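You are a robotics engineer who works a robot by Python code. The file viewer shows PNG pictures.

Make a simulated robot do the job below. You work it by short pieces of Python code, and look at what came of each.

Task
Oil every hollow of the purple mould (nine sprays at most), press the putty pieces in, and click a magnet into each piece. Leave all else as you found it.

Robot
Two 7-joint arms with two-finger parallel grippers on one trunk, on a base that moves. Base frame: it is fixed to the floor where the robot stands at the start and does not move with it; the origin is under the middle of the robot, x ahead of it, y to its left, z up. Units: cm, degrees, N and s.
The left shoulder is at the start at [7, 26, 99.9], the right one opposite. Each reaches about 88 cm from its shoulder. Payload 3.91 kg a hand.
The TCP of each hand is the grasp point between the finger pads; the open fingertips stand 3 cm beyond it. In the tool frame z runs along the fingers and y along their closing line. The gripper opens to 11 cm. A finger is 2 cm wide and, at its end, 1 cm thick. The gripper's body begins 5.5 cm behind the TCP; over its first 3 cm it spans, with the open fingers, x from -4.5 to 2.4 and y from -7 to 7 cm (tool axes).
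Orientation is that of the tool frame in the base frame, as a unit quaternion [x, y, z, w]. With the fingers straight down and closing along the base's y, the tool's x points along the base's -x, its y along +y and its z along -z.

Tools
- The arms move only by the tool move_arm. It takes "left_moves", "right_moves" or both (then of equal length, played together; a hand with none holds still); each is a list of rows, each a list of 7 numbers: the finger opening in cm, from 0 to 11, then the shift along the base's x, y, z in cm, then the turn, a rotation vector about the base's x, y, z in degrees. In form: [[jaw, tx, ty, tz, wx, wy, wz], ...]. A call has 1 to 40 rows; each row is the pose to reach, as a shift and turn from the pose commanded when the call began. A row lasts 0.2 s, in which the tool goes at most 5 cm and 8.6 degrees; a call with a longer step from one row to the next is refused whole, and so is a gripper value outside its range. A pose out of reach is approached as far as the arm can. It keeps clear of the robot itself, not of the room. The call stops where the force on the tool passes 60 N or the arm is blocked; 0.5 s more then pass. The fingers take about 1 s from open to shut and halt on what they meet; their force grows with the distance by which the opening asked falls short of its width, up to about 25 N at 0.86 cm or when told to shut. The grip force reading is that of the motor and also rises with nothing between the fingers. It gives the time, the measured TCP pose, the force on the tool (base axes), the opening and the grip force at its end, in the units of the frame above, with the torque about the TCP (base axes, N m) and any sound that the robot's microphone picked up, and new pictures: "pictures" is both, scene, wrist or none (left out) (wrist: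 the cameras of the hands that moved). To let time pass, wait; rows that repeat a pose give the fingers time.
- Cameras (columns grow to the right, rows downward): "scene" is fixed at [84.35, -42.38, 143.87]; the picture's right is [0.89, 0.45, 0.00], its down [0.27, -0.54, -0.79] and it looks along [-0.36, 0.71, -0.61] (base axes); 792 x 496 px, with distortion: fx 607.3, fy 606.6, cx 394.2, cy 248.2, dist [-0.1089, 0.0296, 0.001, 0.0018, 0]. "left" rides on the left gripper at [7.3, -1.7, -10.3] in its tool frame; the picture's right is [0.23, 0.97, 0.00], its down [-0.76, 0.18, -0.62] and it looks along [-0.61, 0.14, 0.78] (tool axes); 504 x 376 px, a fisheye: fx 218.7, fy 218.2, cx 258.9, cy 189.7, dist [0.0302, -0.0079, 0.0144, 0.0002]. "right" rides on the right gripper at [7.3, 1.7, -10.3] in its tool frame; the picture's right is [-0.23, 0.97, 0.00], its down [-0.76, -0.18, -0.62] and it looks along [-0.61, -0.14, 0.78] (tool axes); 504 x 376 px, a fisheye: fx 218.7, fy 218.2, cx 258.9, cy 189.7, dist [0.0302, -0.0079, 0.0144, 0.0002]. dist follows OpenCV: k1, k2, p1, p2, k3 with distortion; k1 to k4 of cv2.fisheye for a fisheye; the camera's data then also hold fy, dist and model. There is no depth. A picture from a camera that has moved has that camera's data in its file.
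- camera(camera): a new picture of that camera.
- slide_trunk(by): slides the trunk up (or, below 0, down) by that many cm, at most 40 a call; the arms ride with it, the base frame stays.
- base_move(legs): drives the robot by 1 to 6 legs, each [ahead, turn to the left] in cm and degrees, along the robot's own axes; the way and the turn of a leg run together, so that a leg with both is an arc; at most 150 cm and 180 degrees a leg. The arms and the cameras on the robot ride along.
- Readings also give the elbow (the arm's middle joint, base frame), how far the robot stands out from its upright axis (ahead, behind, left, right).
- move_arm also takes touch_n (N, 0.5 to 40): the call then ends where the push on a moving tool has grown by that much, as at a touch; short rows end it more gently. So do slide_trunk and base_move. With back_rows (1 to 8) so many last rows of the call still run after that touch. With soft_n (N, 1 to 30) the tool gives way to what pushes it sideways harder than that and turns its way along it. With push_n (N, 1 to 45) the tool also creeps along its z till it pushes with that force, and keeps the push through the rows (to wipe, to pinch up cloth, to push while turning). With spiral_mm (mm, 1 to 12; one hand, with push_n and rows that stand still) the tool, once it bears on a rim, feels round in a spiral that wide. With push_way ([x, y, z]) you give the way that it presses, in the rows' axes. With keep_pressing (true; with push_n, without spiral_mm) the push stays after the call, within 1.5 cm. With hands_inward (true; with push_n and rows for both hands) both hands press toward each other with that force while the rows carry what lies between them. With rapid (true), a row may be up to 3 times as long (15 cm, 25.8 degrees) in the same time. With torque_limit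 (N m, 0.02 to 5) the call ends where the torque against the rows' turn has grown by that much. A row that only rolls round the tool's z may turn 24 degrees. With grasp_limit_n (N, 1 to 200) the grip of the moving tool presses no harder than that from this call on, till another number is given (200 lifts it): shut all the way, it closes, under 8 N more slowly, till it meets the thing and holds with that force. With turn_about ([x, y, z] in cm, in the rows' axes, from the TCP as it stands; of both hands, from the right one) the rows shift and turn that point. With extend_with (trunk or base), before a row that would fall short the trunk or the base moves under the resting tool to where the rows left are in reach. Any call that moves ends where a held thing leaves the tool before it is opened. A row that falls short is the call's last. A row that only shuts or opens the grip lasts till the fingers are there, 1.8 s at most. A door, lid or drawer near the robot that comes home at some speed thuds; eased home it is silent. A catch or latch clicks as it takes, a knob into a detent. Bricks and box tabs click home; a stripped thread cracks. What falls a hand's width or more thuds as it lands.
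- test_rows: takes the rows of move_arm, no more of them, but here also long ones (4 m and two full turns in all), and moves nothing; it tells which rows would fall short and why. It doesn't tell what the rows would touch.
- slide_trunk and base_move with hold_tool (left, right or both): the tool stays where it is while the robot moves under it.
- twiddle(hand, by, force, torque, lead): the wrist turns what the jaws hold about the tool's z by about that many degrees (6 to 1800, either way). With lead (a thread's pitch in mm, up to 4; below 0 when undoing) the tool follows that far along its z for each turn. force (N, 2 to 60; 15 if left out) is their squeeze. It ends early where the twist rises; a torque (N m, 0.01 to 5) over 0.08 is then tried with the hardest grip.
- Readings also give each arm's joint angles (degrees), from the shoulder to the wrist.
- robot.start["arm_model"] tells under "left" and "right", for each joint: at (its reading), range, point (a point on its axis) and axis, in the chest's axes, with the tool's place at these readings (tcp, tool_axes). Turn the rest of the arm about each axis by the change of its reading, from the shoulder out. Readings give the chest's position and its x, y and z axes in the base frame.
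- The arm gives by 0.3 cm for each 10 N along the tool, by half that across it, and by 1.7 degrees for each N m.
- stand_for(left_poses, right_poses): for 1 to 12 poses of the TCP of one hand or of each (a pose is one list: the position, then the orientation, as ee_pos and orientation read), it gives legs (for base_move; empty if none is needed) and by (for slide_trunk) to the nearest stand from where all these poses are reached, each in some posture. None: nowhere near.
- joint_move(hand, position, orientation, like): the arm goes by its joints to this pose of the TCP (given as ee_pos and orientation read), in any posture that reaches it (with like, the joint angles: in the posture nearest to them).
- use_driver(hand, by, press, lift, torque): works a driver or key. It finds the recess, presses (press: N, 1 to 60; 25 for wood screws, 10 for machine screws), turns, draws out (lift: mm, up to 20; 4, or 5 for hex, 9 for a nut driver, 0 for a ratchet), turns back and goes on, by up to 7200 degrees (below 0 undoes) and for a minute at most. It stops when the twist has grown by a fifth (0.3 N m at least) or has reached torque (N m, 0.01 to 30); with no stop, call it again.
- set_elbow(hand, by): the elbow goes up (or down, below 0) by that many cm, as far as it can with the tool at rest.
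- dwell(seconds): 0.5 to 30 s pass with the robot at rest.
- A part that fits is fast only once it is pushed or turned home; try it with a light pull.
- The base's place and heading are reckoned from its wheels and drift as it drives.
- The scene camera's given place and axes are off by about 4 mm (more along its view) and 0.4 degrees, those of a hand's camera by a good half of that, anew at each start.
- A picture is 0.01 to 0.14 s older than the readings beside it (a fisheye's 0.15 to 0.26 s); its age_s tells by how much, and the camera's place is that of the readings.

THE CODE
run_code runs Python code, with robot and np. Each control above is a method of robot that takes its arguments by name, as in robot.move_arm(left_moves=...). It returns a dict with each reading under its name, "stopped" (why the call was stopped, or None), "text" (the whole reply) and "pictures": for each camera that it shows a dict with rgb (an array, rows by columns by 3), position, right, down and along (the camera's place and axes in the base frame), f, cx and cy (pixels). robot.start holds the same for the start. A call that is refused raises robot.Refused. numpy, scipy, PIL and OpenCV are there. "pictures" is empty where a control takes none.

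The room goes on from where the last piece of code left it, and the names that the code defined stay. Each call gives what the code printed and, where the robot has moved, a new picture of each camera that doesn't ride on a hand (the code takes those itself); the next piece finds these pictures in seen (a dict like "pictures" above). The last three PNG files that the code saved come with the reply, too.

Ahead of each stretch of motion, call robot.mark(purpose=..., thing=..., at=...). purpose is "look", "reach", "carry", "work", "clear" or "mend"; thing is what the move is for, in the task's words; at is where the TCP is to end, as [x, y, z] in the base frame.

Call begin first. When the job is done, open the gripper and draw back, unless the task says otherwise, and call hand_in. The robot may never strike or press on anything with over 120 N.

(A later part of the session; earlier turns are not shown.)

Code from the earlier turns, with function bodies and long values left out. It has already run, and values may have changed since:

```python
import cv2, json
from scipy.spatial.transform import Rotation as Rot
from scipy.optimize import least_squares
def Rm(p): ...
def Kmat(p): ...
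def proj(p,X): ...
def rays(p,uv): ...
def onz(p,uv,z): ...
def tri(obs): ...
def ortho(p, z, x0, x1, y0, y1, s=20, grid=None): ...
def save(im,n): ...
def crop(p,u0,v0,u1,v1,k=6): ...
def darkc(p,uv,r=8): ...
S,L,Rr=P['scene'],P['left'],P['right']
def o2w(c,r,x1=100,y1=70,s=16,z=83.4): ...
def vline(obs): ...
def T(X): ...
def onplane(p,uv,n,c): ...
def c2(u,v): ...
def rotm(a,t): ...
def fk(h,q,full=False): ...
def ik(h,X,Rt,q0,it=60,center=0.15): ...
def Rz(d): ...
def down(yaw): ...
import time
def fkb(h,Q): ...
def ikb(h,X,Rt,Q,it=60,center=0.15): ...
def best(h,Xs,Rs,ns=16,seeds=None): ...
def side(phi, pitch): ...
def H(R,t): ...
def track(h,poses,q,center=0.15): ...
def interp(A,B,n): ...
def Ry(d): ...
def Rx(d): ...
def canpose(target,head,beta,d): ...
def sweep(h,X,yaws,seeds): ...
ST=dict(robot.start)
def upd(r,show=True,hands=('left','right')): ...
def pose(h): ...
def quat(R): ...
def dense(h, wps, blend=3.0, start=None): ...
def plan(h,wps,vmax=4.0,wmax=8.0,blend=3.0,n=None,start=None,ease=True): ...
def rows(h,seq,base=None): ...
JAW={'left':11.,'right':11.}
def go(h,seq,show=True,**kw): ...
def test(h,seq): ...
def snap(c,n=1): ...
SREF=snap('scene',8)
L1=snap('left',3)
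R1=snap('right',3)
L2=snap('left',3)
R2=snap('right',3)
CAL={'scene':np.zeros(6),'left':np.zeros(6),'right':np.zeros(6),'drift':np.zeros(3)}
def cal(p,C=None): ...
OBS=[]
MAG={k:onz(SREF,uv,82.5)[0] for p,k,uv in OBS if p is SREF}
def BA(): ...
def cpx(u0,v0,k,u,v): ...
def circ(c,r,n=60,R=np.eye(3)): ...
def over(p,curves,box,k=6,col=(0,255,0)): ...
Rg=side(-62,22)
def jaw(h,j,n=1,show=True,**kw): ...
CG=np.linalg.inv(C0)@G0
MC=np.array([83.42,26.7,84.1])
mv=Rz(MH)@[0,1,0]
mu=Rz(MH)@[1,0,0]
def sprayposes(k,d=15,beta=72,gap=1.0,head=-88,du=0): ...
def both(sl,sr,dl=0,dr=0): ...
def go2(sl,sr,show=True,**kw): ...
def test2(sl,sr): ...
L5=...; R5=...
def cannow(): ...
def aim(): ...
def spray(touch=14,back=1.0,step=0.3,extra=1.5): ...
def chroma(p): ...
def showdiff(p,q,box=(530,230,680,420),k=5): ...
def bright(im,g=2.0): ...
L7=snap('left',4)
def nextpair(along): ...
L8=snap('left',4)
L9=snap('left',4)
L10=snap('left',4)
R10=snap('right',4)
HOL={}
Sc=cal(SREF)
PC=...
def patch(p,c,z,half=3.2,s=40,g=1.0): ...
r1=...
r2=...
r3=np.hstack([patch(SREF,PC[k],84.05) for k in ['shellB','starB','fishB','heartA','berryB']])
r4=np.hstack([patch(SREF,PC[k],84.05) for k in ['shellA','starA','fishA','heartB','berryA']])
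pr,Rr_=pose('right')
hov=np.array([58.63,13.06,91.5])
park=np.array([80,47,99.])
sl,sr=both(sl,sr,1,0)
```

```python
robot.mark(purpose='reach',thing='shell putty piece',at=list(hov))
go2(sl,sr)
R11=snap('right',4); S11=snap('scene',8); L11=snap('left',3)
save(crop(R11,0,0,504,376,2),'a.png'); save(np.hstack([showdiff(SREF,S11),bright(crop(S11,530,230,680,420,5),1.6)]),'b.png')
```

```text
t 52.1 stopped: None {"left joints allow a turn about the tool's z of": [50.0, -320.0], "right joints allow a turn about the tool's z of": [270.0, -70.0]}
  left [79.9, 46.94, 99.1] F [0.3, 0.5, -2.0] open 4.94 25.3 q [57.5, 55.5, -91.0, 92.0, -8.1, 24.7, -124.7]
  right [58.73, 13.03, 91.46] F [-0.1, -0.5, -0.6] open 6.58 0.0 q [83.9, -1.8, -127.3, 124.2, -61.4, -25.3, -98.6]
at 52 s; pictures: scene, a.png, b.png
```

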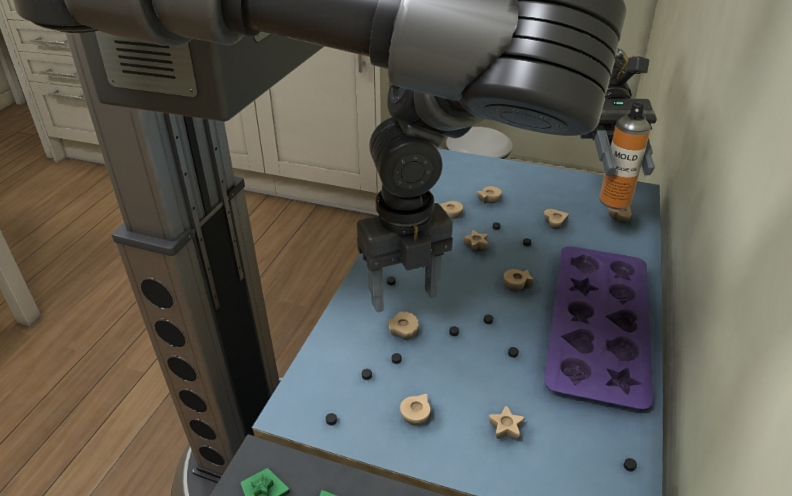

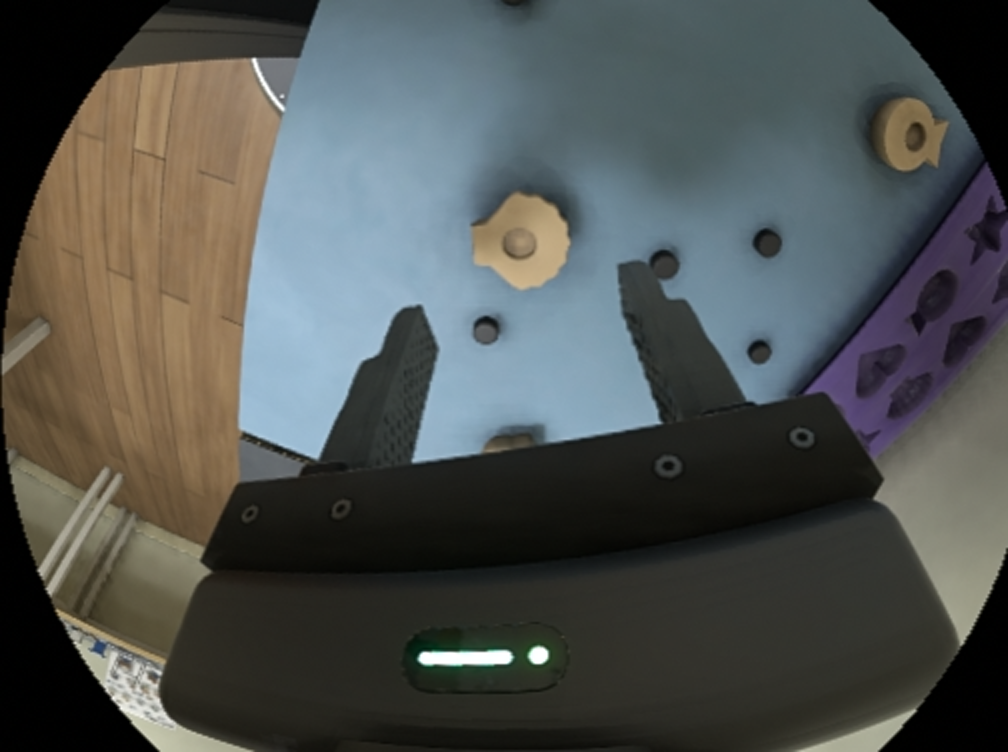

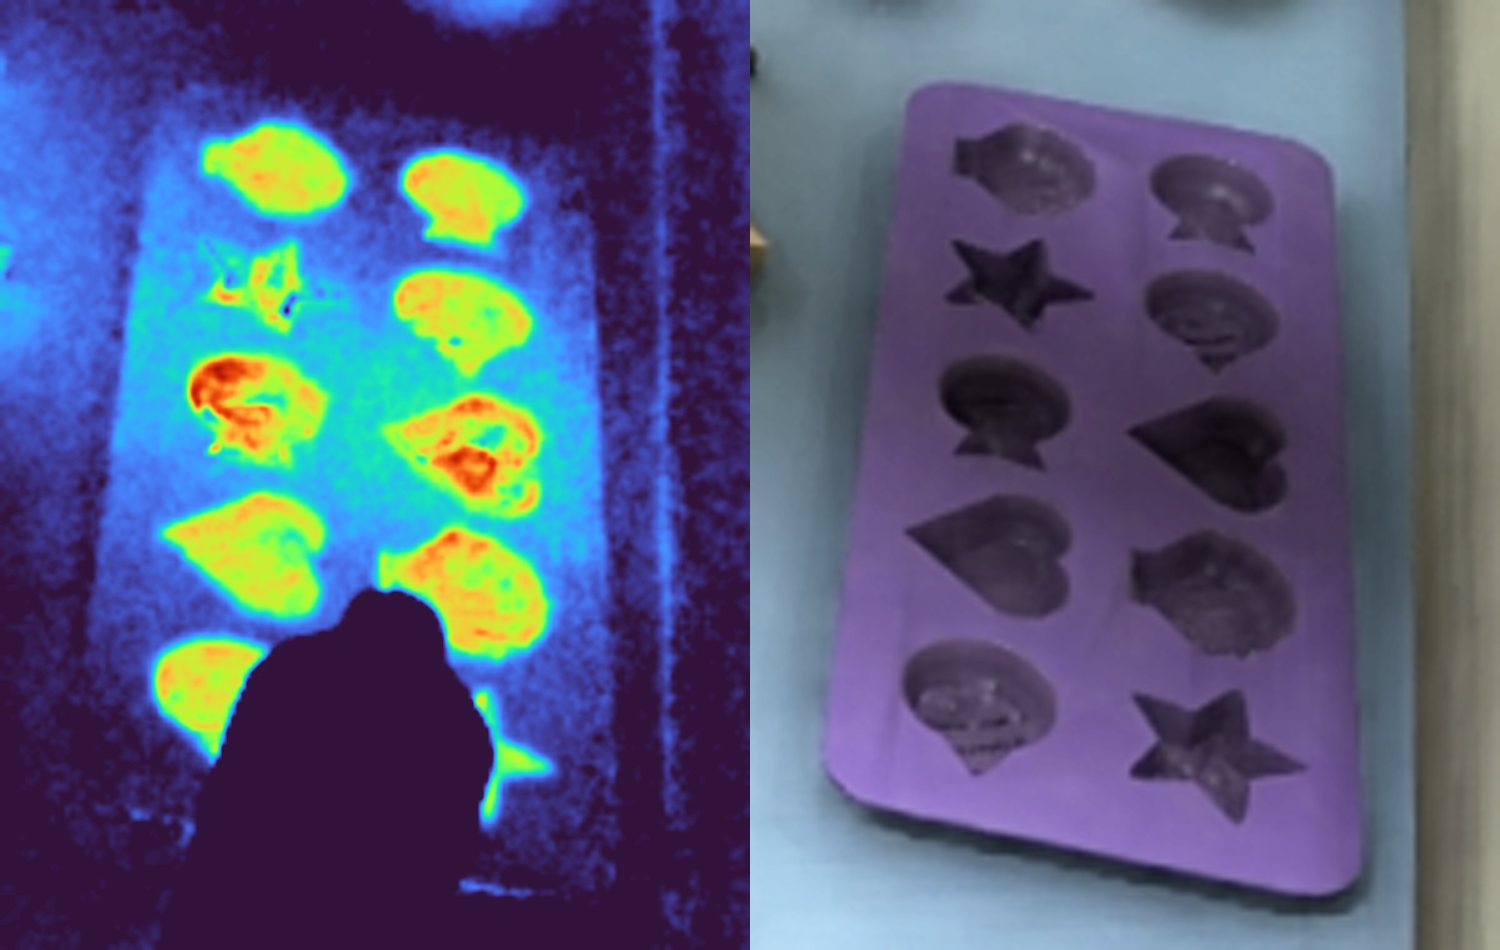

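```python
from scipy import ndimage as ndi
def arc(c,r,a0,a1,n=24): t=np.radians(np.linspace(a0,a1,n)); return np.c_[c[0]+r*np.cos(t),c[1]+r*np.sin(t)]
def half_shape(kind,q):
    # upper half, from the +x end round to the -x end
    if kind=='fish':
        cx,r,tx,ty,nx,an=q; return np.vstack([[nx,0],[tx,ty],arc((cx,0),r,an,180,40)])
    if kind=='berry':
        cx,r,tx,an=q; return np.vstack([[tx,0],arc((cx,0),r,an,180,40)])
    if kind=='heart':
        tx,cx,cy,r,a0=q; a1=180+np.degrees(np.arcsin(min(.999,cy/r))); return np.vstack([[tx,0],arc((cx,cy),r,a0,a1,40)])
    if kind=='star':
        R_,r=q; return np.array([[(R_ if i%2==0 else r)*np.cos(i*np.pi/5),(R_ if i%2==0 else r)*np.sin(i*np.pi/5)] for i in range(6)])
    if kind=='shell':
        hx,hy,nx,ny,cx,r,a0=q; return np.vstack([[hx,0],[hx,hy],[nx,ny],arc((cx,0),r,a0,180,40)])
def outline(kind,q):
    h=half_shape(kind,q); return np.vstack([h,(h*[1,-1])[::-1][1:]])
SHP={'p_fish':[-0.465,1.73,2.15,1.27,2.0,28],'p_berry':[-0.3,1.9,2.22,20],'p_heart':[2.2,-0.85,0.95,1.25,45],'p_star':[2.25,0.98],'p_shell':[2.15,0.87,1.5,0.78,0.0,2.17,85]}
SHP.update({'h_fish':[-0.47,1.88,2.28,1.33,2.15,26],'h_berry':[-0.32,1.97,2.35,20],'h_heart':[2.35,-0.9,1.0,1.33,45],'h_star':[2.4,1.02],'h_shell':[2.25,0.95,1.6,0.85,0.0,2.27,85]})
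SHP={k:np.array(v,float) for k,v in SHP.items()}
SMP={}
def samples(key,q=None):
    kind=key[2:]; o=outline(kind,SHP[key] if q is None else q)
    if key not in SMP:
        d=np.diff(o,axis=0); l=np.linalg.norm(d,axis=1); c=np.r_[0,np.cumsum(l)]
        ang=np.arctan2(d[:,1],d[:,0]); turn=np.abs((ang-np.roll(ang,1)+np.pi)%(2*np.pi)-np.pi); corners=np.r_[c[:-1][turn>0.45],c[-1] if turn[0]>0.45 else -9]
        s=np.arange(0.1,c[-1],0.2); s=np.array([x for x in s if np.abs(corners-x).min()>0.2])
        i=np.searchsorted(c,s)-1; SMP[key]=(i,(s-c[i])/l[i])
    i,t=SMP[key]; d=o[i+1]-o[i]; return o[i]+d*t[:,None],d/np.linalg.norm(d,axis=1)[:,None]
def place(xy,ps):
    # ps: x,y,z,yaw[,tilt x, tilt y]
    R=Rz(ps[3])
    if len(ps)>4: R=Rot.from_rotvec(np.radians([ps[4],ps[5],0])).as_matrix()@R
    return np.c_[xy,np.zeros(len(xy))]@R.T+np.asarray(ps[:3])
def chans(p):
    if 'ch' not in p:
        im=p['rgb'].astype(np.float32); p['ch']=[ndi.spline_filter(im[...,i],3) for i in range(3)]
    return p['ch']
def samp(p,uv): return np.stack([ndi.map_coordinates(c,[uv[...,1],uv[...,0]],order=3,prefilter=False,mode='nearest') for c in chans(p)],-1)
def edges(p,X,Xt,mode,w=2.5,pc=None):
    pc=pc or cal(p); u=proj(pc,X); t=proj(pc,X+0.02*Xt)-u; t/=np.linalg.norm(t,axis=1)[:,None]; n=np.c_[-t[:,1],t[:,0]]
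    out=proj(pc,X+0.02*np.cross(Xt,[0,0,1.]))-u; n*=np.sign((out*n).sum(1))[:,None]
    s=np.arange(-w-1.5,w+1.51,0.25); pts=u[:,None]+s[None,:,None]*n[:,None]
    v=(samp(p,pts)*2+samp(p,pts+0.8*t[:,None])+samp(p,pts-0.8*t[:,None]))/4
    ch={'p':-v[...,0],'h':v[...,2],'k':v[...,0],'m':-v[...,0]}[mode]
    g=ndi.gaussian_filter1d(ch,1.6,axis=1,order=1)*4; gg=g[:,6:-6]; k=gg.argmax(1)+6; ar=np.arange(len(X))
    a_,b_,c_=g[ar,k-1],g[ar,k],g[ar,k+1]; d=s[k]+0.25*np.clip(0.5*(a_-c_)/np.minimum(a_-2*b_+c_,-1e-6),-1,1)
    vin=v[ar,k-6]; vout=v[ar,k+6]; Hh,Ww=p['rgb'].shape[:2]
    ok=(k>6)&(k<len(s)-7)&(u[:,0]>3)&(u[:,0]<Ww-4)&(u[:,1]>3)&(u[:,1]<Hh-4)&((X-pc['position'])@pc['along']>0)
    if p['cam']!='scene': ok&=np.hypot(u[:,0]-p['cx'],u[:,1]-p['cy'])<248
    putty=lambda c:(c[:,0]>c[:,2]*1.22)&(c[:,0]>c[:,1]*1.05)&(c[:,0]>70)
    purple=lambda c:(c[:,2]>c[:,1]*1.3+1)&(c[:,0]>c[:,1]*1.05)
    if mode=='p': ok&=putty(vin)&(b_>0.06*vin[:,0])
    if mode=='h': ok&=purple(vout)&(vin[:,2]>vin[:,1]*1.08)&(b_>np.maximum(3,0.07*vout[:,2]))
    if mode=='k': ok&=putty(vout)&(b_>0.04*vout[:,0])
    return u+d[:,None]*n,n,ok,b_
def model(key,ps,q=None):
    xy,t=samples(key,q); X=place(xy,ps); return X,place(xy+t,ps)-X
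def fit2d(p,key,ps,free=(0,1,3),ws=(5,3,2,2),prior=None,mask=None):
    ps=np.array(ps,float); pc=cal(p); free=list(free); p0=ps.copy()
    for w in ws:
        X,Xt=model(key,ps); e,n,ok,b=edges(p,X,Xt,key[0],w,pc)
        if mask is not None: ok&=mask(ps,key)
        if ok.sum()<10: return ps,0,9
        xy=samples(key)[0][ok]; e=e[ok]; n=n[ok]
        def f(x):
            q=ps.copy(); q[free]=x; r=((proj(pc,place(xy,q))-e)*n).sum(1)
            return r if prior is None else np.r_[r,0.3*(x-p0[free])/np.array(prior)]
        s=least_squares(f,ps[free],loss='cauchy',f_scale=0.4); ps[free]=s.x
    return ps,int(ok.sum()),float(np.median(np.abs(s.fun))*1.48)
def showfit(p,key,ps,half=3.2,s=40,g=1.0,extra=()):
    im=patch(p,ps,ps[2],half,s,g).copy()
    for k_,q_,col in [(key,ps,(0,255,0))]+list(extra):
        X=place(outline(k_[2:],SHP[k_]),q_) if k_[0] in 'ph' else circ(q_[:3],float(k_[1:]))
        X=onz(cal(p),proj(cal(p),X),ps[2])
        uv=np.c_[(ps[1]+half-X[:,1])*s-.5,(ps[0]+half-X[:,0])*s-.5]
        cv2.polylines(im,[np.round(uv*16).astype(np.int32)],False,col,1,cv2.LINE_AA,4)
    return im
YAW=dict(fishA=-135,berryA=-173,shellA=-82,starA=-88,heartA=42,heartB=62,fishB=41,shellB=-133,berryB=87,starB=-174)
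PP={k:np.r_[PC[k],YAW[k]] for k in PC}
HY=dict(fish=-80,berry=-80,heart=190,shell=190,star=10)
HP={k:np.r_[v,HY[k[2:]]] for k,v in HOL.items()}
ims=[]
for p,k in [(L7,'n_shell'),(L8,'n_star'),(L9,'n_fish'),(L10,'n_heart'),(L10,'n_berry')]:
    ps,n,e=fit2d(p,'h_'+k[2:],HP[k]+[-.15,.55,0,0]); print(k,ps,n,e); ims.append(showfit(p,'h_'+k[2:],ps,g=1.5))
for p,k in [(R11,'shellB'),(L2,'starB'),(L8,'fishB'),(L5,'heartA'),(L,'berryA')]:
    ps,n,e=fit2d(p,'p_'+k[:-1],PP[k]); print(k,ps,n,e); ims.append(showfit(p,'p_'+k[:-1],ps))
save(np.vstack([np.hstack(ims[:5]),np.hstack(ims[5:])]),'a.png')
```

```text
n_shell [ 78.4   38.21  84.1  186.82] 61 0.7470367286077215
n_star [79.55 32.38 84.1   9.99] 31 0.22160175407443322
n_fish [ 80.44  26.68  84.1  -80.17] 64 0.27540422723825136
n_heart [ 81.3   21.07  84.1  190.2 ] 67 0.12705328949727815
n_berry [ 82.42  15.48  84.1  -79.68] 60 0.3008473701415722
shellB [  58.36   13.36   84.05 -142.39] 50 0.31678537603592255
starB [  77.11    3.9    84.05 -175.36] 55 1.0555675216007598
fishB [69.91 30.22 84.05 38.45] 62 0.19868250849325897
heartA [71.21 49.35 84.05 40.49] 65 0.4073193916558885
berryA [  53.06   43.45   84.05 -170.85] 57 0.272234367024948
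at 52 s; pictures: a.png
```

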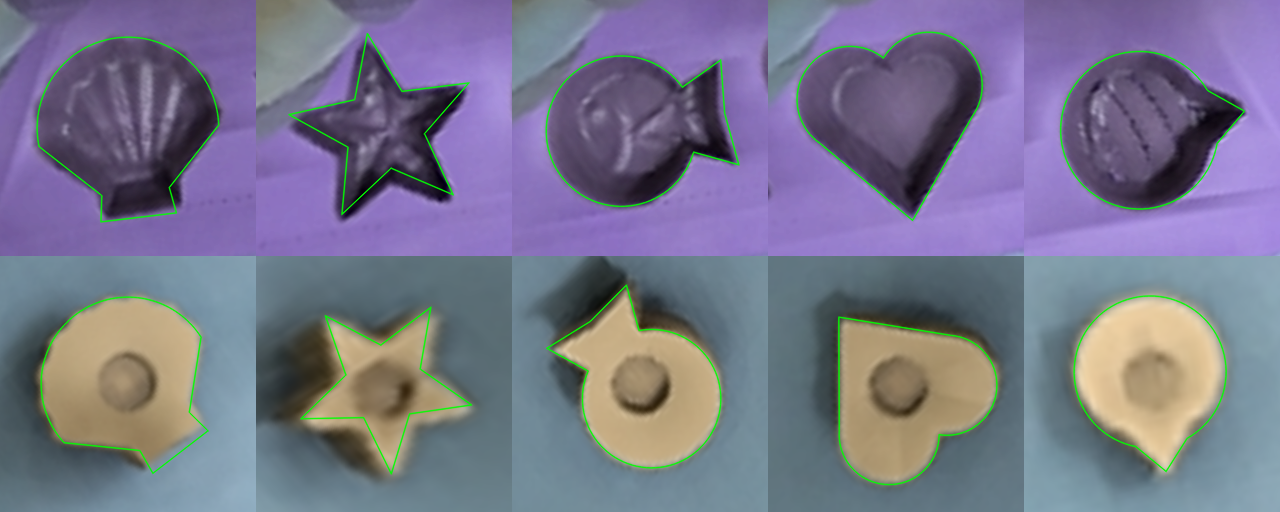

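```python
# richer shapes
def half_shape(kind,q):
    if kind=='fish':
        cx,r,tx,ty,nx,an,ry=q; a=arc((0,0),1,an,180,40)*[r,ry]+[cx,0]; return np.vstack([[nx,0],[tx,ty],a])
    if kind=='berry':
        cx,r,tx,an,ry,eg=q; a=arc((0,0),1,an,180,40); a=np.c_[a[:,0]*r+cx,a[:,1]*ry*(1-eg*a[:,0])]; return np.vstack([[tx,0],a])
    if kind=='heart':
        tx,cx,cy,r,a0=q; a1=180+np.degrees(np.arcsin(min(.999,cy/r))); return np.vstack([[tx,0],arc((cx,cy),r,a0,a1,40)])
    if kind=='star':
        R_,r=q; return np.array([[(R_ if i%2==0 else r)*np.cos(i*np.pi/5),(R_ if i%2==0 else r)*np.sin(i*np.pi/5)] for i in range(6)])
    if kind=='shell':
        hx,hy,nx,ny,cx,r,a0=q; return np.vstack([[hx,0],[hx,hy],[nx,ny],arc((cx,0),r,a0,180,40)])
SHP['p_fish']=np.r_[SHP['p_fish'][:6],1.73]; SHP['h_fish']=np.r_[SHP['h_fish'][:6],1.88]
SHP['p_berry']=np.r_[SHP['p_berry'][:4],1.87,0.02]; SHP['h_berry']=np.r_[SHP['h_berry'][:4],1.97,0.02]
SHP['p_shell']=np.array([2.15,0.87,1.5,0.78,0.2,2.33,100]); SHP['h_shell']=np.array([2.25,0.95,1.6,0.85,0.2,2.42,100]); SHP['h_star']=np.array([2.5,1.1])
SMP.clear()
V={}  # name -> [value, prior mean, prior sigma]
def var(n,v,sig,mean=None): V[n]=[np.array(v,float),np.array(v if mean is None else mean,float),np.ones(len(v))*np.array(sig,float)]
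var('scene',CAL['scene'],[.3,.3,.5,.3,.3,.3],np.zeros(6)); var('drift',CAL['drift'],1,np.zeros(3))
for h in ('left','right'): var(h,CAL[h],[.2,.2,.35,.25,.25,.25],np.zeros(6))
for k,q in SHP.items(): var(k,q,[5 if abs(x)>10 else 0.15 for x in q])
var('zp',[84.05],.5); var('zh',[84.1],.5); var('zm',[82.5],.5); var('mh',[0.],3)
for k in PP: var('P'+k,PP[k][[0,1,3]]+[0,.3,0],[2,2,20])
for k in HP: var('H'+k,HP[k][:2]+[-.15,.55],2)
for k in MAG: var('M'+k,MAG[k][:2],2)
PIC={}
def addpic(n,p):
    p['name']=n; PIC[n]=p; var('N'+n,np.zeros(6),[1e-4]*6 if p['cam']=='scene' else [.03]*3+[.06]*3)
def val(n): return V[n][0]
def cal(p,C=None):
    c=val(p['cam'])+(val('N'+p['name']) if 'name' in p else 0); q=dict(p); R=Rm(p)
    pos=p['position']+c[:3]@R; R=Rot.from_rotvec(np.radians(c[3:6])).as_matrix()@R
    if p.get('pre') or p['cam']=='scene':
        d=val('drift'); Z=Rz(d[2]); o=np.array([28.,17,0]); pos=Z@(pos-o)+o+[d[0],d[1],0]; R=R@Z.T
    q['position']=pos; q['right'],q['down'],q['along']=R; return q
def inst(n):
    k=n[1:]
    if n[0]=='P': v=val(n); return 'p_'+k[:-1],np.array([v[0],v[1],val('zp')[0],v[2]]),[n,'zp','p_'+k[:-1]]
    if n[0]=='H': v=val(n); return 'h_'+k[2:],np.array([v[0],v[1],val('zh')[0],HY[k[2:]]+val('mh')[0]]),[n,'zh','mh','h_'+k[2:]]
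    if n[0]=='M': return None,np.r_[val(n),val('zm')],[n,'zm']
for n,p in dict(SREF=SREF,S11=S11,L0=L,R0=Rr,L1=L1,R1=R1,L2=L2,R2=R2,L5=L5,R5=R5,L7=L7,L8=L8,L9=L9,L10=L10,R10=R10,R11=R11).items(): addpic(n,p)
BL={}
for p,k,uv in OBS: BL[(p['name'],'M'+k)]=(uv,)
def addedge(pn,n,w=2.5,minn=25):
    p=PIC[pn]; key,ps,deps=inst(n); X,Xt=model(key,ps,val(key)); e,nn,ok,b=edges(p,X,Xt,key[0],w)
    if ok.sum()>=minn: BL[(pn,n)]=(e[ok],nn[ok],ok)
    else: BL.pop((pn,n),None)
def resid(pn,n,B):
    pc=cal(PIC[pn]); key,ps,deps=inst(n)
    if key is None: return (proj(pc,ps)[0]-B[0])/0.22
    xy=samples(key,val(key))[0][B[2]]; return ((proj(pc,place(xy,ps))-B[0])*B[1]).sum(1)/0.6
def solve(iters=2,fixed=()):
    names=[n for n in V if n not in fixed]; off={}; o=0
    for n in names: off[n]=o; o+=len(V[n][0])
    for it in range(iters):
        A=np.zeros((o,o)); g=np.zeros(o)
        for n in names:
            v,m,s=V[n]; i=off[n]+np.arange(len(v)); A[i,i]+=1/s**2; g[i]+=(v-m)/s**2
        for (pn,n),B in BL.items():
            p=PIC[pn]; r=resid(pn,n,B); cols=[]; J=[]
            for d in ['N'+pn]+(['drift'] if p.get('pre') or p['cam']=='scene' else [])+inst(n)[2]:
                if d in fixed and d[0]!='N': continue
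                for j in range(len(V[d][0])):
                    V[d][0][j]+=1e-4; c=(resid(pn,n,B)-r)/1e-4; V[d][0][j]-=1e-4
                    if d not in fixed: J.append(c); cols.append(off[d]+j)
                    if d[0]=='N' and p['cam'] not in fixed: J.append(c); cols.append(off[p['cam']]+j)
            J=np.array(J).T; w=1/(1+(r/(2.0 if n[0]=='M' else 0.7))**2)
            A[np.ix_(cols,cols)]+=J.T@(J*w[:,None]); g[cols]+=J.T@(w*r)
        dx=-np.linalg.solve(A,g)
        for n in names: V[n][0]+=dx[off[n]:off[n]+len(V[n][0])]
    for k in SHP: SHP[k]=val(k).copy()
VIS={'SREF':['P'+k for k in PP],'S11':['H'+k for k in HP],'L0':['Pfish'+x for x in 'AB']+['PberryA','PshellA','PstarA','PheartA','PshellB'],
 'R2':['PshellB','PfishB','PstarA','Hn_berry','Hn_heart','Hf_shell','Hf_heart'],'L2':['PstarB','Hf_star','Hn_berry'],'L5':['PheartA','PfishA','Hn_shell'],'R5':['PfishA','PberryA'],
 'L7':['Hn_shell','Hn_star','PheartA'],'L8':['Hn_star','Hn_fish','PfishB'],'L9':['Hn_heart','Hn_fish','PfishB'],'L10':['Hn_heart','Hn_berry'],'R10':['PfishB','PstarA','PshellA'],'R11':['PshellB','PfishB','Hn_fish','Hn_heart']}
def addmag(pn,k,r=None):
    p=PIC[pn]; pc=cal(p); X=inst('M'+k)[1]; uv=proj(pc,X)[0]; r=r or int(p['f']*0.7/np.linalg.norm(X-pc['position'])*1.5+3)
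    uv=darkc(p,darkc(p,uv,r),r); BL[(pn,'M'+k)]=(uv,); return uv-proj(pc,X)[0]
for pn,ks in {'L5':['m2','m3'],'R5':['m2'],'L7':['m3'],'L9':['m8'],'L10':['m9','m8'],'R10':['m2','m3','m8','m1'],'R11':['m5','m8','m9']}.items():
    print(pn,[addmag(pn,k) for k in ks])
t0=time.time()
for w in (4,3,2,2):
    for pn,ns in VIS.items():
        for n in ns: addedge(pn,n,w)
    solve(2)
print(time.time()-t0)
def report(only=None):
    for pn in PIC:
        if only and pn not in only: continue
        print(pn,val('N'+pn),' '.join(f'{n}:{np.median(np.abs(resid(a,n,B)))*(0.22 if n[0]=="M" else .6)*1.48:.2f}' for (a,n),B in BL.items() if a==pn))
report()
for n in V:
    if n[0]!='N': print(n,val(n))
```

```text
L5 [array([-1.17,  0.35]), array([-1.7 ,  0.83])]
R5 [array([1.84, 5.57])]
L7 [array([-0.88,  0.37])]
L9 [array([-0.85,  0.8 ])]
L10 [array([-0.7 ,  1.61]), array([-0.34,  0.5 ])]
R10 [array([-0.63, -0.52]), array([-0.42, -0.6 ]), array([0.48, 6.66]), array([-0.6, -0.2])]
R11 [array([-0.56, -1.81]), array([-1.18, -1.68]), array([-0.82, -1.64])]
7.447566270828247
SREF [ 0.  0. -0.  0. -0. -0.] Mm1:0.10 Mm2:0.04 Mm3:0.19 Mm4:0.07 Mm5:0.13 Mm6:0.03 Mm7:0.14 Mm8:0.21 Mm9:0.19 Mm10:0.08 PfishA:0.22 PberryA:0.10 PshellA:0.15 PstarA:0.17 PheartA:0.13 PfishB:0.15 PshellB:0.15 PberryB:0.10 PstarB:0.12 PheartB:0.19
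S11 [-0. -0.  0. -0.  0.  0.] Hf_fish:0.18 Hn_shell:0.19 Hf_berry:0.27 Hn_star:0.18 Hf_heart:0.22 Hn_fish:0.22 Hf_shell:0.27 Hn_heart:0.19 Hf_star:0.11 Hn_berry:0.21
L0 [ 0.    0.03 -0.03  0.08 -0.01 -0.02] Mm1:0.20 Mm2:0.15 Mm3:0.17 Mm4:0.20 Mm5:0.17 Mm6:0.09 Mm7:0.11 PfishA:0.16 PfishB:0.14 PberryA:0.14 PshellA:0.16 PstarA:0.15 PheartA:0.24 PshellB:0.16
R0 [ 0.01 -0.02  0.01 -0.06  0.03  0.03] Mm7:0.17 Mm6:0.13 Mm5:0.23 Mm2:0.17 Mm3:0.22
L1 [ 0.02  0.    0.02 -0.02 -0.06  0.06] Mm7:0.15 Mm9:0.22 Mm8:0.09
R1 [ 0.01 -0.01  0.   -0.01 -0.05 -0.02] Mm7:0.08 Mm6:0.08 Mm5:0.14 Mm4:0.05 Mm8:0.22 Mm9:0.07 Mm1:0.14
L2 [ 0.    0.    0.01  0.01  0.01 -0.02] Mm10:0.01 Mm7:0.08 PstarB:0.17 Hf_star:0.17 Hn_berry:0.28
R2 [-0.02  0.01 -0.01  0.01  0.05  0.03] Mm10:0.14 Mm9:0.09 Mm8:0.14 Mm4:0.01 Mm5:0.05 Mm1:0.12 Mm2:0.21 PshellB:0.22 PfishB:0.39 PstarA:0.30 Hn_berry:0.30 Hn_heart:0.23 Hf_shell:0.39 Hf_heart:0.26
L5 [ 0.03  0.   -0.   -0.03 -0.01 -0.03] Mm2:0.08 Mm3:0.30 PheartA:0.16 PfishA:0.15 Hn_shell:0.26
R5 [-0.05 -0.01 -0.02  0.    0.14 -0.03] Mm2:5.09 PfishA:0.21 PberryA:0.27
L7 [ 0.01 -0.01  0.   -0.03 -0.   -0.02] Mm3:0.12 Hn_shell:0.29 Hn_star:0.22 PheartA:0.17
L8 [-0.03 -0.01 -0.   -0.01  0.03  0.01] Hn_star:0.14 Hn_fish:0.14 PfishB:0.17
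L9 [-0.02  0.01  0.01  0.03  0.02 -0.01] Mm8:0.46 Hn_heart:0.14 Hn_fish:0.17 PfishB:0.17
L10 [-0.02 -0.02 -0.   -0.02  0.01  0.03] Mm9:0.41 Mm8:0.19 Hn_heart:0.13 Hn_berry:0.20
R10 [ 0.02  0.02  0.02  0.07 -0.1  -0.01] Mm2:0.09 Mm3:0.03 Mm8:6.14 Mm1:0.13 PfishB:0.27 PstarA:0.35 PshellA:0.22
R11 [ 0.03  0.   -0.01 -0.   -0.06  0.01] Mm5:0.15 Mm8:0.28 Mm9:0.20 PshellB:0.34 PfishB:0.17 Hn_fish:0.20 Hn_heart:0.18
scene [-0.02 -0.15 -0.07  0.16  0.02 -0.32]
drift [0.6  0.35 0.29]
left [-0.02  0.11  0.42  0.05 -0.24  0.07]
right [-0.12  0.02  0.01  0.25  0.03  0.16]
p_fish [-0.42  1.74  2.17  1.27  1.94 27.36  1.79]
p_berry [-0.42  1.78  2.34 24.69  1.88  0.01]
p_heart [ 2.2  -0.85  0.99  1.24 45.19]
p_star [2.49 1.19]
p_shell [ 2.12  0.95  1.52  0.95  0.22  2.26 88.97]
h_fish [-0.43  1.89  2.31  1.33  2.08 27.59  1.93]
h_berry [-0.42  1.92  2.45 22.57  2.01  0.01]
h_heart [ 2.35 -0.9   1.01  1.36 44.07]
h_star [2.67 1.28]
h_shell [ 2.24  1.04  1.64  0.99  0.17  2.41 87.85]
zp [83.87]
zh [83.68]
zm [82.43]
mh [0.28]
PfishA [  57.7    51.28 -128.65]
PberryA [  53.01   43.52 -170.89]
PshellA [ 50.51  31.76 -79.32]
PstarA [ 60.56  36.73 -87.98]
PheartA [71.04 49.37 40.43]
PfishB [69.72 30.16 38.66]
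PshellB [  58.53   13.32 -142.55]
PberryB [66.33  1.07 82.84]
PstarB [  76.94    3.78 -176.  ]
PheartB [81.08 56.68 64.72]
Hf_fish [84.12 39.23]
Hn_shell [78.38 38.21]
Hf_berry [85.17 33.42]
Hn_star [79.35 32.5 ]
Hf_heart [86.04 27.82]
Hn_fish [80.37 26.8 ]
Hf_shell [87.25 22.14]
Hn_heart [81.28 21.07]
Hf_star [88.23 16.46]
Hn_berry [82.44 15.31]
Mm1 [52.11 21.99]
Mm2 [61.89 43.3 ]
Mm3 [68.1  41.17]
Mm4 [65.04 16.19]
Mm5 [60.09  7.99]
Mm6 [57.82  3.72]
Mm7 [57.39 -4.56]
Mm8 [68.59 20.64]
Mm9 [73.87 16.06]
Mm10 [91.69  5.12]
at 52 s; pictures: none, as the robot has not moved
```

```python
BL.pop(('R5','Mm2')); BL.pop(('R10','Mm8'))
def sf(pn,n,half=2.9,s=55,g=1.): key,ps,_=inst(n); return showfit(PIC[pn],key,ps,half,s,g)
save(np.vstack([np.hstack([sf('R11','PshellB'),sf('SREF','PshellB'),sf('L0','PshellA'),sf('L7','Hn_shell',g=1.6)]),
 np.hstack([sf('L2','PstarB'),sf('L8','Hn_star',g=1.6),sf('L10','Hn_heart',g=1.6),sf('L9','Hn_heart',g=1.6)]),
 np.hstack([sf('R11','PfishB'),sf('R10','PfishB'),sf('L0','PberryA'),sf('L10','Hn_berry',g=1.6)])]),'a.png')
# side profile: overlay the outline at several depths
def stack(pn,n,zs,scs,box,k=10,g=1.):
    key,ps,_=inst(n); cv=[place(outline(key[2:],SHP[key])*s,ps-[0,0,z,0]) for z,s in zip(zs,scs)]
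    p=cal(PIC[pn]); uv=proj(p,ps[:3])[0].astype(int); return bright(over(p,cv,(uv[0]-box,uv[1]-box,uv[0]+box,uv[1]+box),k),g)
save(np.vstack([np.hstack([stack('SREF','PheartA',[0,1.75],[1,.85],22),stack('SREF','PberryB',[0,1.75],[1,.85],22),stack('SREF','PfishB',[0,1.75],[1,.85],22)]),
 np.hstack([stack('L9','Hn_heart',[0,1.2],[1,.75],44,5,1.5),stack('L10','Hn_heart',[0,1.2],[1,.75],44,5,1.5),stack('SREF','Hn_heart',[0,1.2],[1,.75],22,10,1.5)])]),'b.png')
```

```text
at 52 s; pictures: a.png, b.png
```

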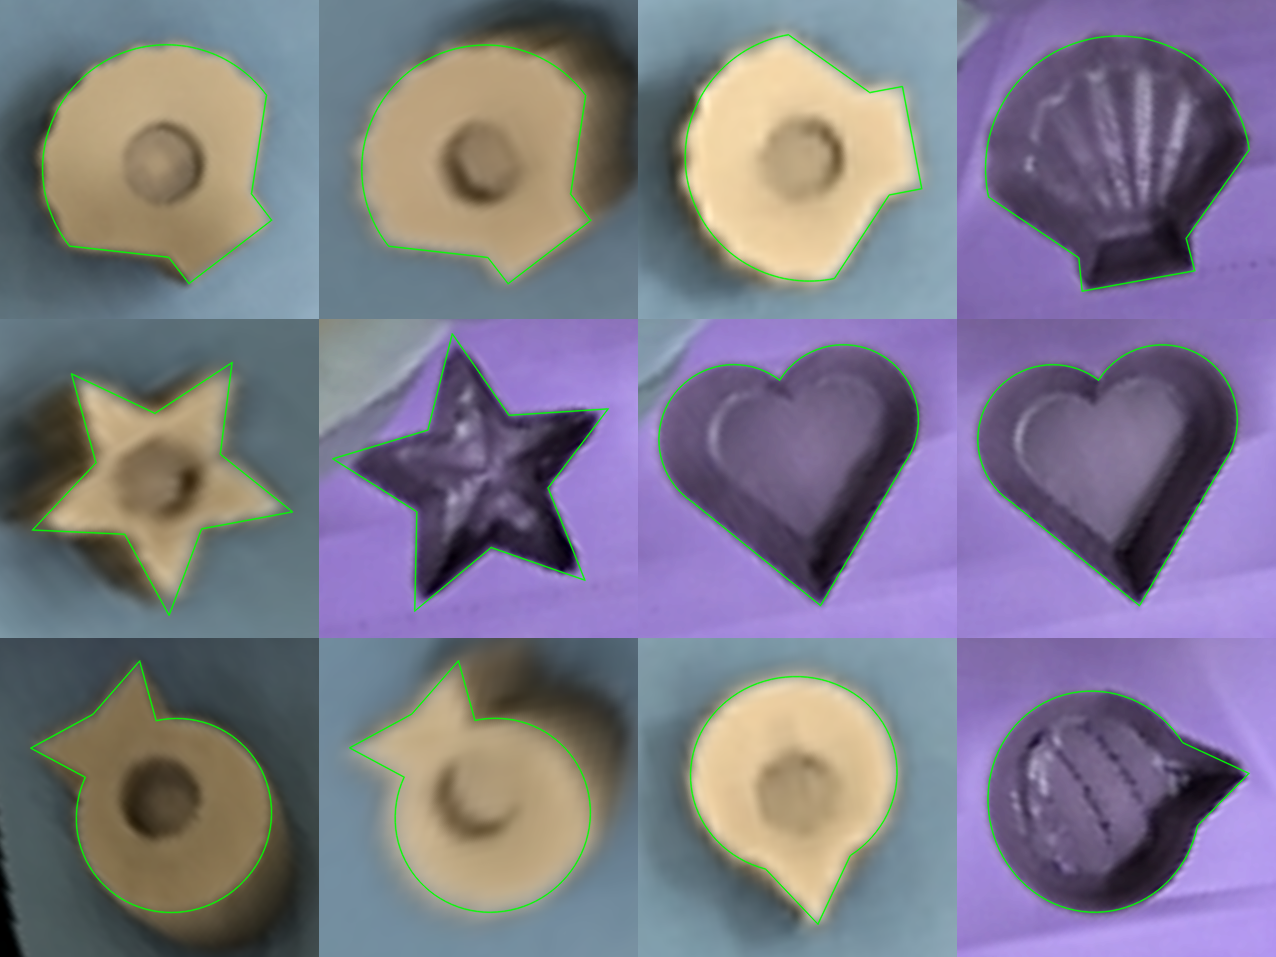

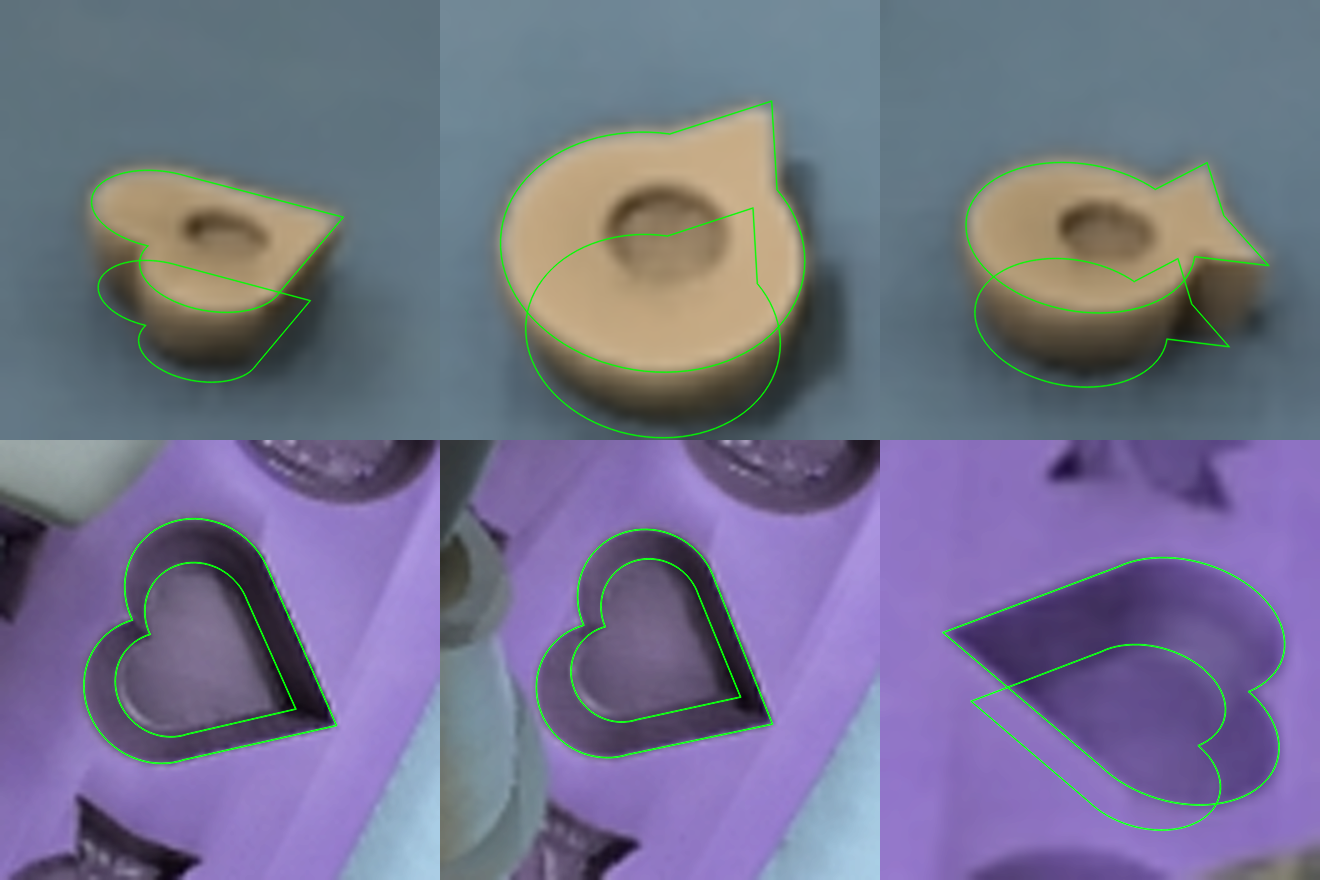

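```python
ZP=float(val('zp')[0]); ZH=float(val('zh')[0])
def tool(h): p,R=pose(h); return H(R,p)
def psH(ps): 
    R=Rz(ps[3])
    if len(ps)>4: R=Rot.from_rotvec(np.radians([ps[4],ps[5],0])).as_matrix()@R
    return H(R,ps[:3])
def Hps(M):
    z=M[:3,2]; ax=np.cross([0,0,1.],z); s=np.linalg.norm(ax); rv=ax/max(s,1e-9)*np.arcsin(min(1,s)); R=Rot.from_rotvec(-rv).as_matrix()@M[:3,:3]
    return np.r_[M[:3,3],np.degrees(np.arctan2(R[1,0],R[0,0])),np.degrees(rv[:2])]
def grasp_pose(ps,rel,off=(0,0),depth=0.6):
    # rel: hand yaw less the piece's heading; off: grasp point in the piece's axes
    p=place(np.array([off],float),ps)[0]; p[2]=ps[2]-depth+3; return p,down(ps[3]+rel)
def err(h,tp): p,R=pose(h); return np.r_[p-tp[0],np.degrees(Rot.from_matrix(R@tp[1].T).as_rotvec())]
key,ps,_=inst('PshellB'); gp=grasp_pose(ps,90,(0.03,0)); print(gp[0])
robot.mark(purpose='reach',thing='shell putty piece',at=list(gp[0]))
go('right',plan('right',[(gp[0]+[0,0,2],gp[1],6.0),(gp[0],gp[1],5.6)],vmax=2.0,blend=1.5)); print(err('right',gp))
R12=snap('right',3)
jaw('right',0.)
R13=snap('right',3)
q1=fit2d(R12,key,ps); q2=fit2d(R13,key,ps); print(ps,q1,q2)
def tips(h,op=None):
    p,R=pose(h); op=ST[h+'_opening'] if op is None else op; out=[]
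    for s in (1,-1):
        y0,y1=s*op/2,s*(op/2+1); out.append(np.array([[1,y0,3],[1,y1,3],[-1,y1,3],[-1,y0,3],[1,y0,3],[1,y0,0]])@R.T+p)
    return out
save(np.hstack([over(cal(R12),tips('right',5.6)+[place(outline('shell',SHP[key]),q1[0])],(180,100,340,240),4),over(cal(R13),tips('right')+[place(outline('shell',SHP[key]),q2[0])],(180,100,340,240),4)]),'a.png')
```

```text
[58.5  13.3  86.27]
t 53.7 stopped: None {"right joints allow a turn about the tool's z of": [270.0, -80.0]}
  right [58.51, 13.18, 86.15] F [-0.3, 0.5, 0.8] open 5.59 0.3 q [74.8, 0.3, -127.8, 115.2, -61.0, -29.2, -97.5]
[ 0.01 -0.12 -0.12 -0.15  0.2   0.09]
t 54.7 stopped: None {"right joints allow a turn about the tool's z of": [270.0, -80.0]}
  right [58.48, 13.21, 86.16] F [0.1, -0.1, 0.0] open 4.19 24.9 q [74.8, 0.2, -127.7, 115.2, -61.1, -29.1, -97.5]
[  58.53   13.32   83.87 -142.55] (array([  58.58,   13.36,   83.87, -141.84]), 57, 0.5974856690528069) (array([  58.47,   13.34,   83.87, -142.4 ]), 47, 0.6835193703821952)
at 55 s; pictures: scene, a.png
```

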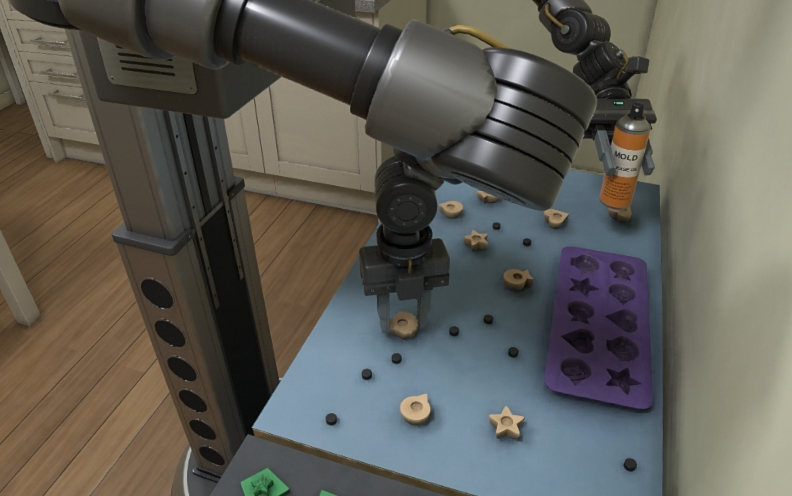

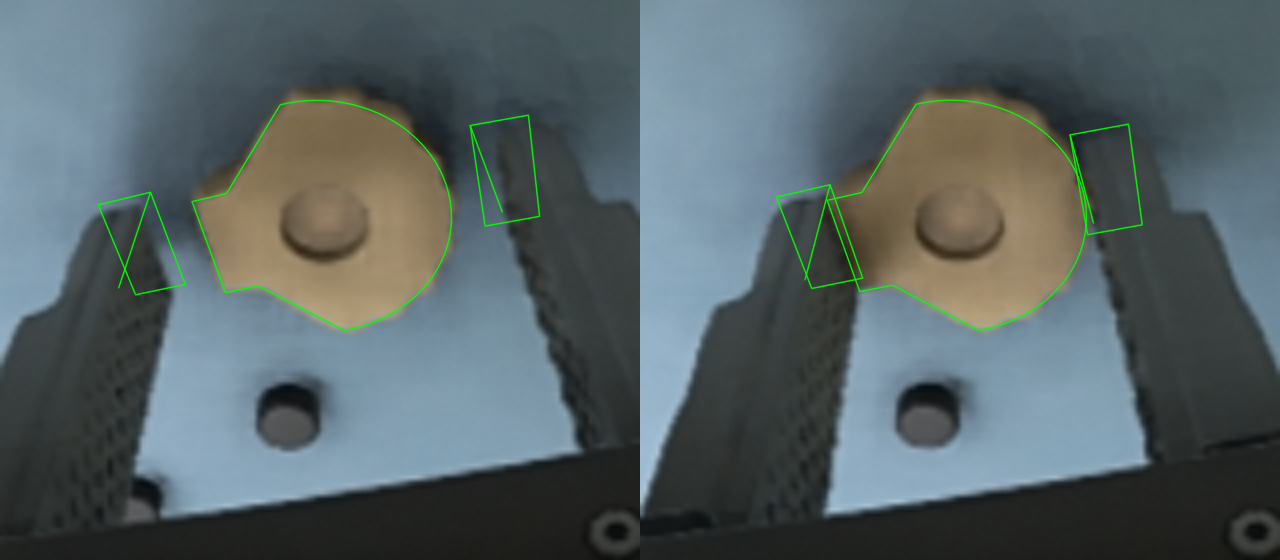

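```python
# regular grid for the hollows
order={'f_fish':(1,2),'n_shell':(-1,2),'f_berry':(1,1),'n_star':(-1,1),'f_heart':(1,0),'n_fish':(-1,0),'f_shell':(1,-1),'n_heart':(-1,-1),'f_star':(1,-2),'n_berry':(-1,-2)}
def regrid():
    def g(x):
        R=Rz(x[2])[:2,:2]; offs={'shell':[x[5],0],'heart':[x[6],0],'fish':[0,x[7]],'berry':[0,x[8]],'star':[0,0]}
        return {k:x[:2]+R@(np.array([i*x[3],j*x[4]])+offs[k[2:]]) for k,(i,j) in order.items()}
    s=least_squares(lambda x:np.ravel([g(x)[k]-val('H'+k) for k in order]),[83.3,27.3,10,2.9,5.8,0,0,0,0]); print(s.x,np.abs(s.fun).max())
    return {k:np.r_[v,val('zh')[0],HY[k[2:]]-10+s.x[2]] for k,v in g(s.x).items()}
HG=regrid(); MT=np.zeros(4); MO=np.array([83.3,27.3,0])
def hollow(k,mt=None):
    mt=MT if mt is None else mt; v=HG[k]; return np.r_[Rz(mt[3])@(v[:3]-MO)+MO+mt[:3],v[3]+mt[3]]
FILLED={}
def locate(p,free=(0,1,3),ws=(4,2.5,2),rmax=22,skip=()):
    pc=cal(p); mt=MT.copy(); free=list(free)
    ks=[k for k in HG if k not in FILLED and k not in skip and (p['cam']=='scene' or np.linalg.norm(hollow(k)[:3]-pc['position'])<rmax)]
    for w in ws:
        E={}
        for k in ks:
            X,Xt=model('h_'+k[2:],hollow(k,mt)); e,n,ok,b=edges(p,X,Xt,'h',w,pc)
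            if ok.sum()>=10: E[k]=(samples('h_'+k[2:])[0][ok],e[ok],n[ok])
        if not E: return mt,{},9
        def f(x):
            m=mt.copy(); m[free]=x; return np.concatenate([((proj(pc,place(xy,hollow(k,m)))-e)*n).sum(1) for k,(xy,e,n) in E.items()]+[(x-MT[free])*1.0])
        s=least_squares(f,mt[free],loss='cauchy',f_scale=0.4); mt[free]=s.x
    return mt,{k:len(v[0]) for k,v in E.items()},round(float(np.median(np.abs(s.fun))*1.48),2)
OFFS={'shell':-0.04,'fish':0.0,'berry':0.0,'heart':-0.01,'star':0.0}
def target(k,ztop,mt=None,near=None):
    ps=hollow(k,mt); ps[:3]=place(np.array([[OFFS[k[2:]],0]]),ps)[0]; ps[2]=ztop
    if k[2:]=='star' and near is not None: ps[3]+=72*np.round((near-ps[3])/72)
    return ps
def jawfix(seq,j0):
    # change the opening in whole steps only
    out=[]; cur=j0; jf=seq[-1][2]
    for p,R,j in seq:
        if abs(j-cur)>=0.6: cur=j if abs(j-jf)>=0.6 else jf
        out.append((p,R,cur))
    if abs(cur-jf)>1e-6: out=[(p,R,j if abs(j-cur)>1e-6 else jf) for p,R,j in out]
    return out
def carry(h,tp,zc=91.3,via=None,vmax=4.0):
    p,R=pose(h); rv=Rot.from_matrix(tp[1]@R.T).as_rotvec()
    if via is not None: rv=np.radians([0,0,via])+Rot.from_matrix(tp[1]@(Rz(via)@R).T).as_rotvec()
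    Ri=lambda s:Rot.from_rotvec(rv*s).as_matrix()@R
    a=np.r_[p[:2],zc]; b=np.r_[tp[0][:2],zc]; j=JAW[h]
    return plan(h,[(a,Ri(0.06),j),((a+b)/2+[0,0,0.7],Ri(0.52),j),(b,Ri(0.98),j),(tp[0],tp[1],j)],blend=3.0,vmax=vmax)
INH=np.linalg.inv(tool('right'))@psH(q2[0]); print(INH[:3,3])
def handfor(ps): G=psH(ps)@np.linalg.inv(INH); return G[:3,3],G[:3,:3]
tp=handfor(target('f_shell',86.25)); seq=carry('right',tp); tt=test('right',seq); print(len(seq),tt,tp[0])
if 'every row' in tt:
    robot.mark(purpose='carry',thing='shell putty piece',at=list(tp[0]))
    go('right',seq); print(err('right',tp))
    R14=snap('right',3)
    pe=Hps(tool('right')@INH); q3=fit2d(R14,key,pe); print(pe,q3)
    print(locate(R14),locate(R14,(0,1,2,3)))
    save(bright(over(cal(R14),[place(outline('shell',SHP[key]),q3[0])]+[place(outline(k[2:],SHP['h_'+k[2:]]),hollow(k)) for k in HG],(100,0,420,260),4),1.3),'a.png')
```

```text
[83.27 27.32 10.19  2.95  5.79  0.05 -0.13  0.   -0.11] 0.016568074697225654
[0.11 0.08 2.29]
11 every row is in reach [87.24 22.04 88.54]
t 57.4 stopped: None {"right joints allow a turn about the tool's z of": [360.0, -70.0]}
  right [87.23, 21.91, 88.83] F [0.0, -0.7, 0.0] open 4.19 24.8 q [78.9, -9.9, -124.2, 45.6, -58.2, 13.4, -120.0]
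[-0.01 -0.13  0.29  0.45 -0.48  0.26]
[  87.3    22.05   86.54 -169.54    0.45   -0.48] (array([  87.35,   22.37,   86.54, -169.19,    0.45,   -0.48]), 40, 0.6251248585822982)
(array([0.16, 0.1 , 0.  , 0.11]), {'n_star': 43, 'f_heart': 69, 'n_fish': 68, 'f_shell': 12, 'n_heart': 50, 'f_star': 60, 'n_berry': 14}, 0.41) (array([ 0.14,  0.09, -0.09,  0.12]), {'n_star': 44, 'f_heart': 69, 'n_fish': 68, 'n_heart': 50, 'f_star': 58, 'n_berry': 13}, 0.21)
at 57 s; pictures: scene, a.png
```

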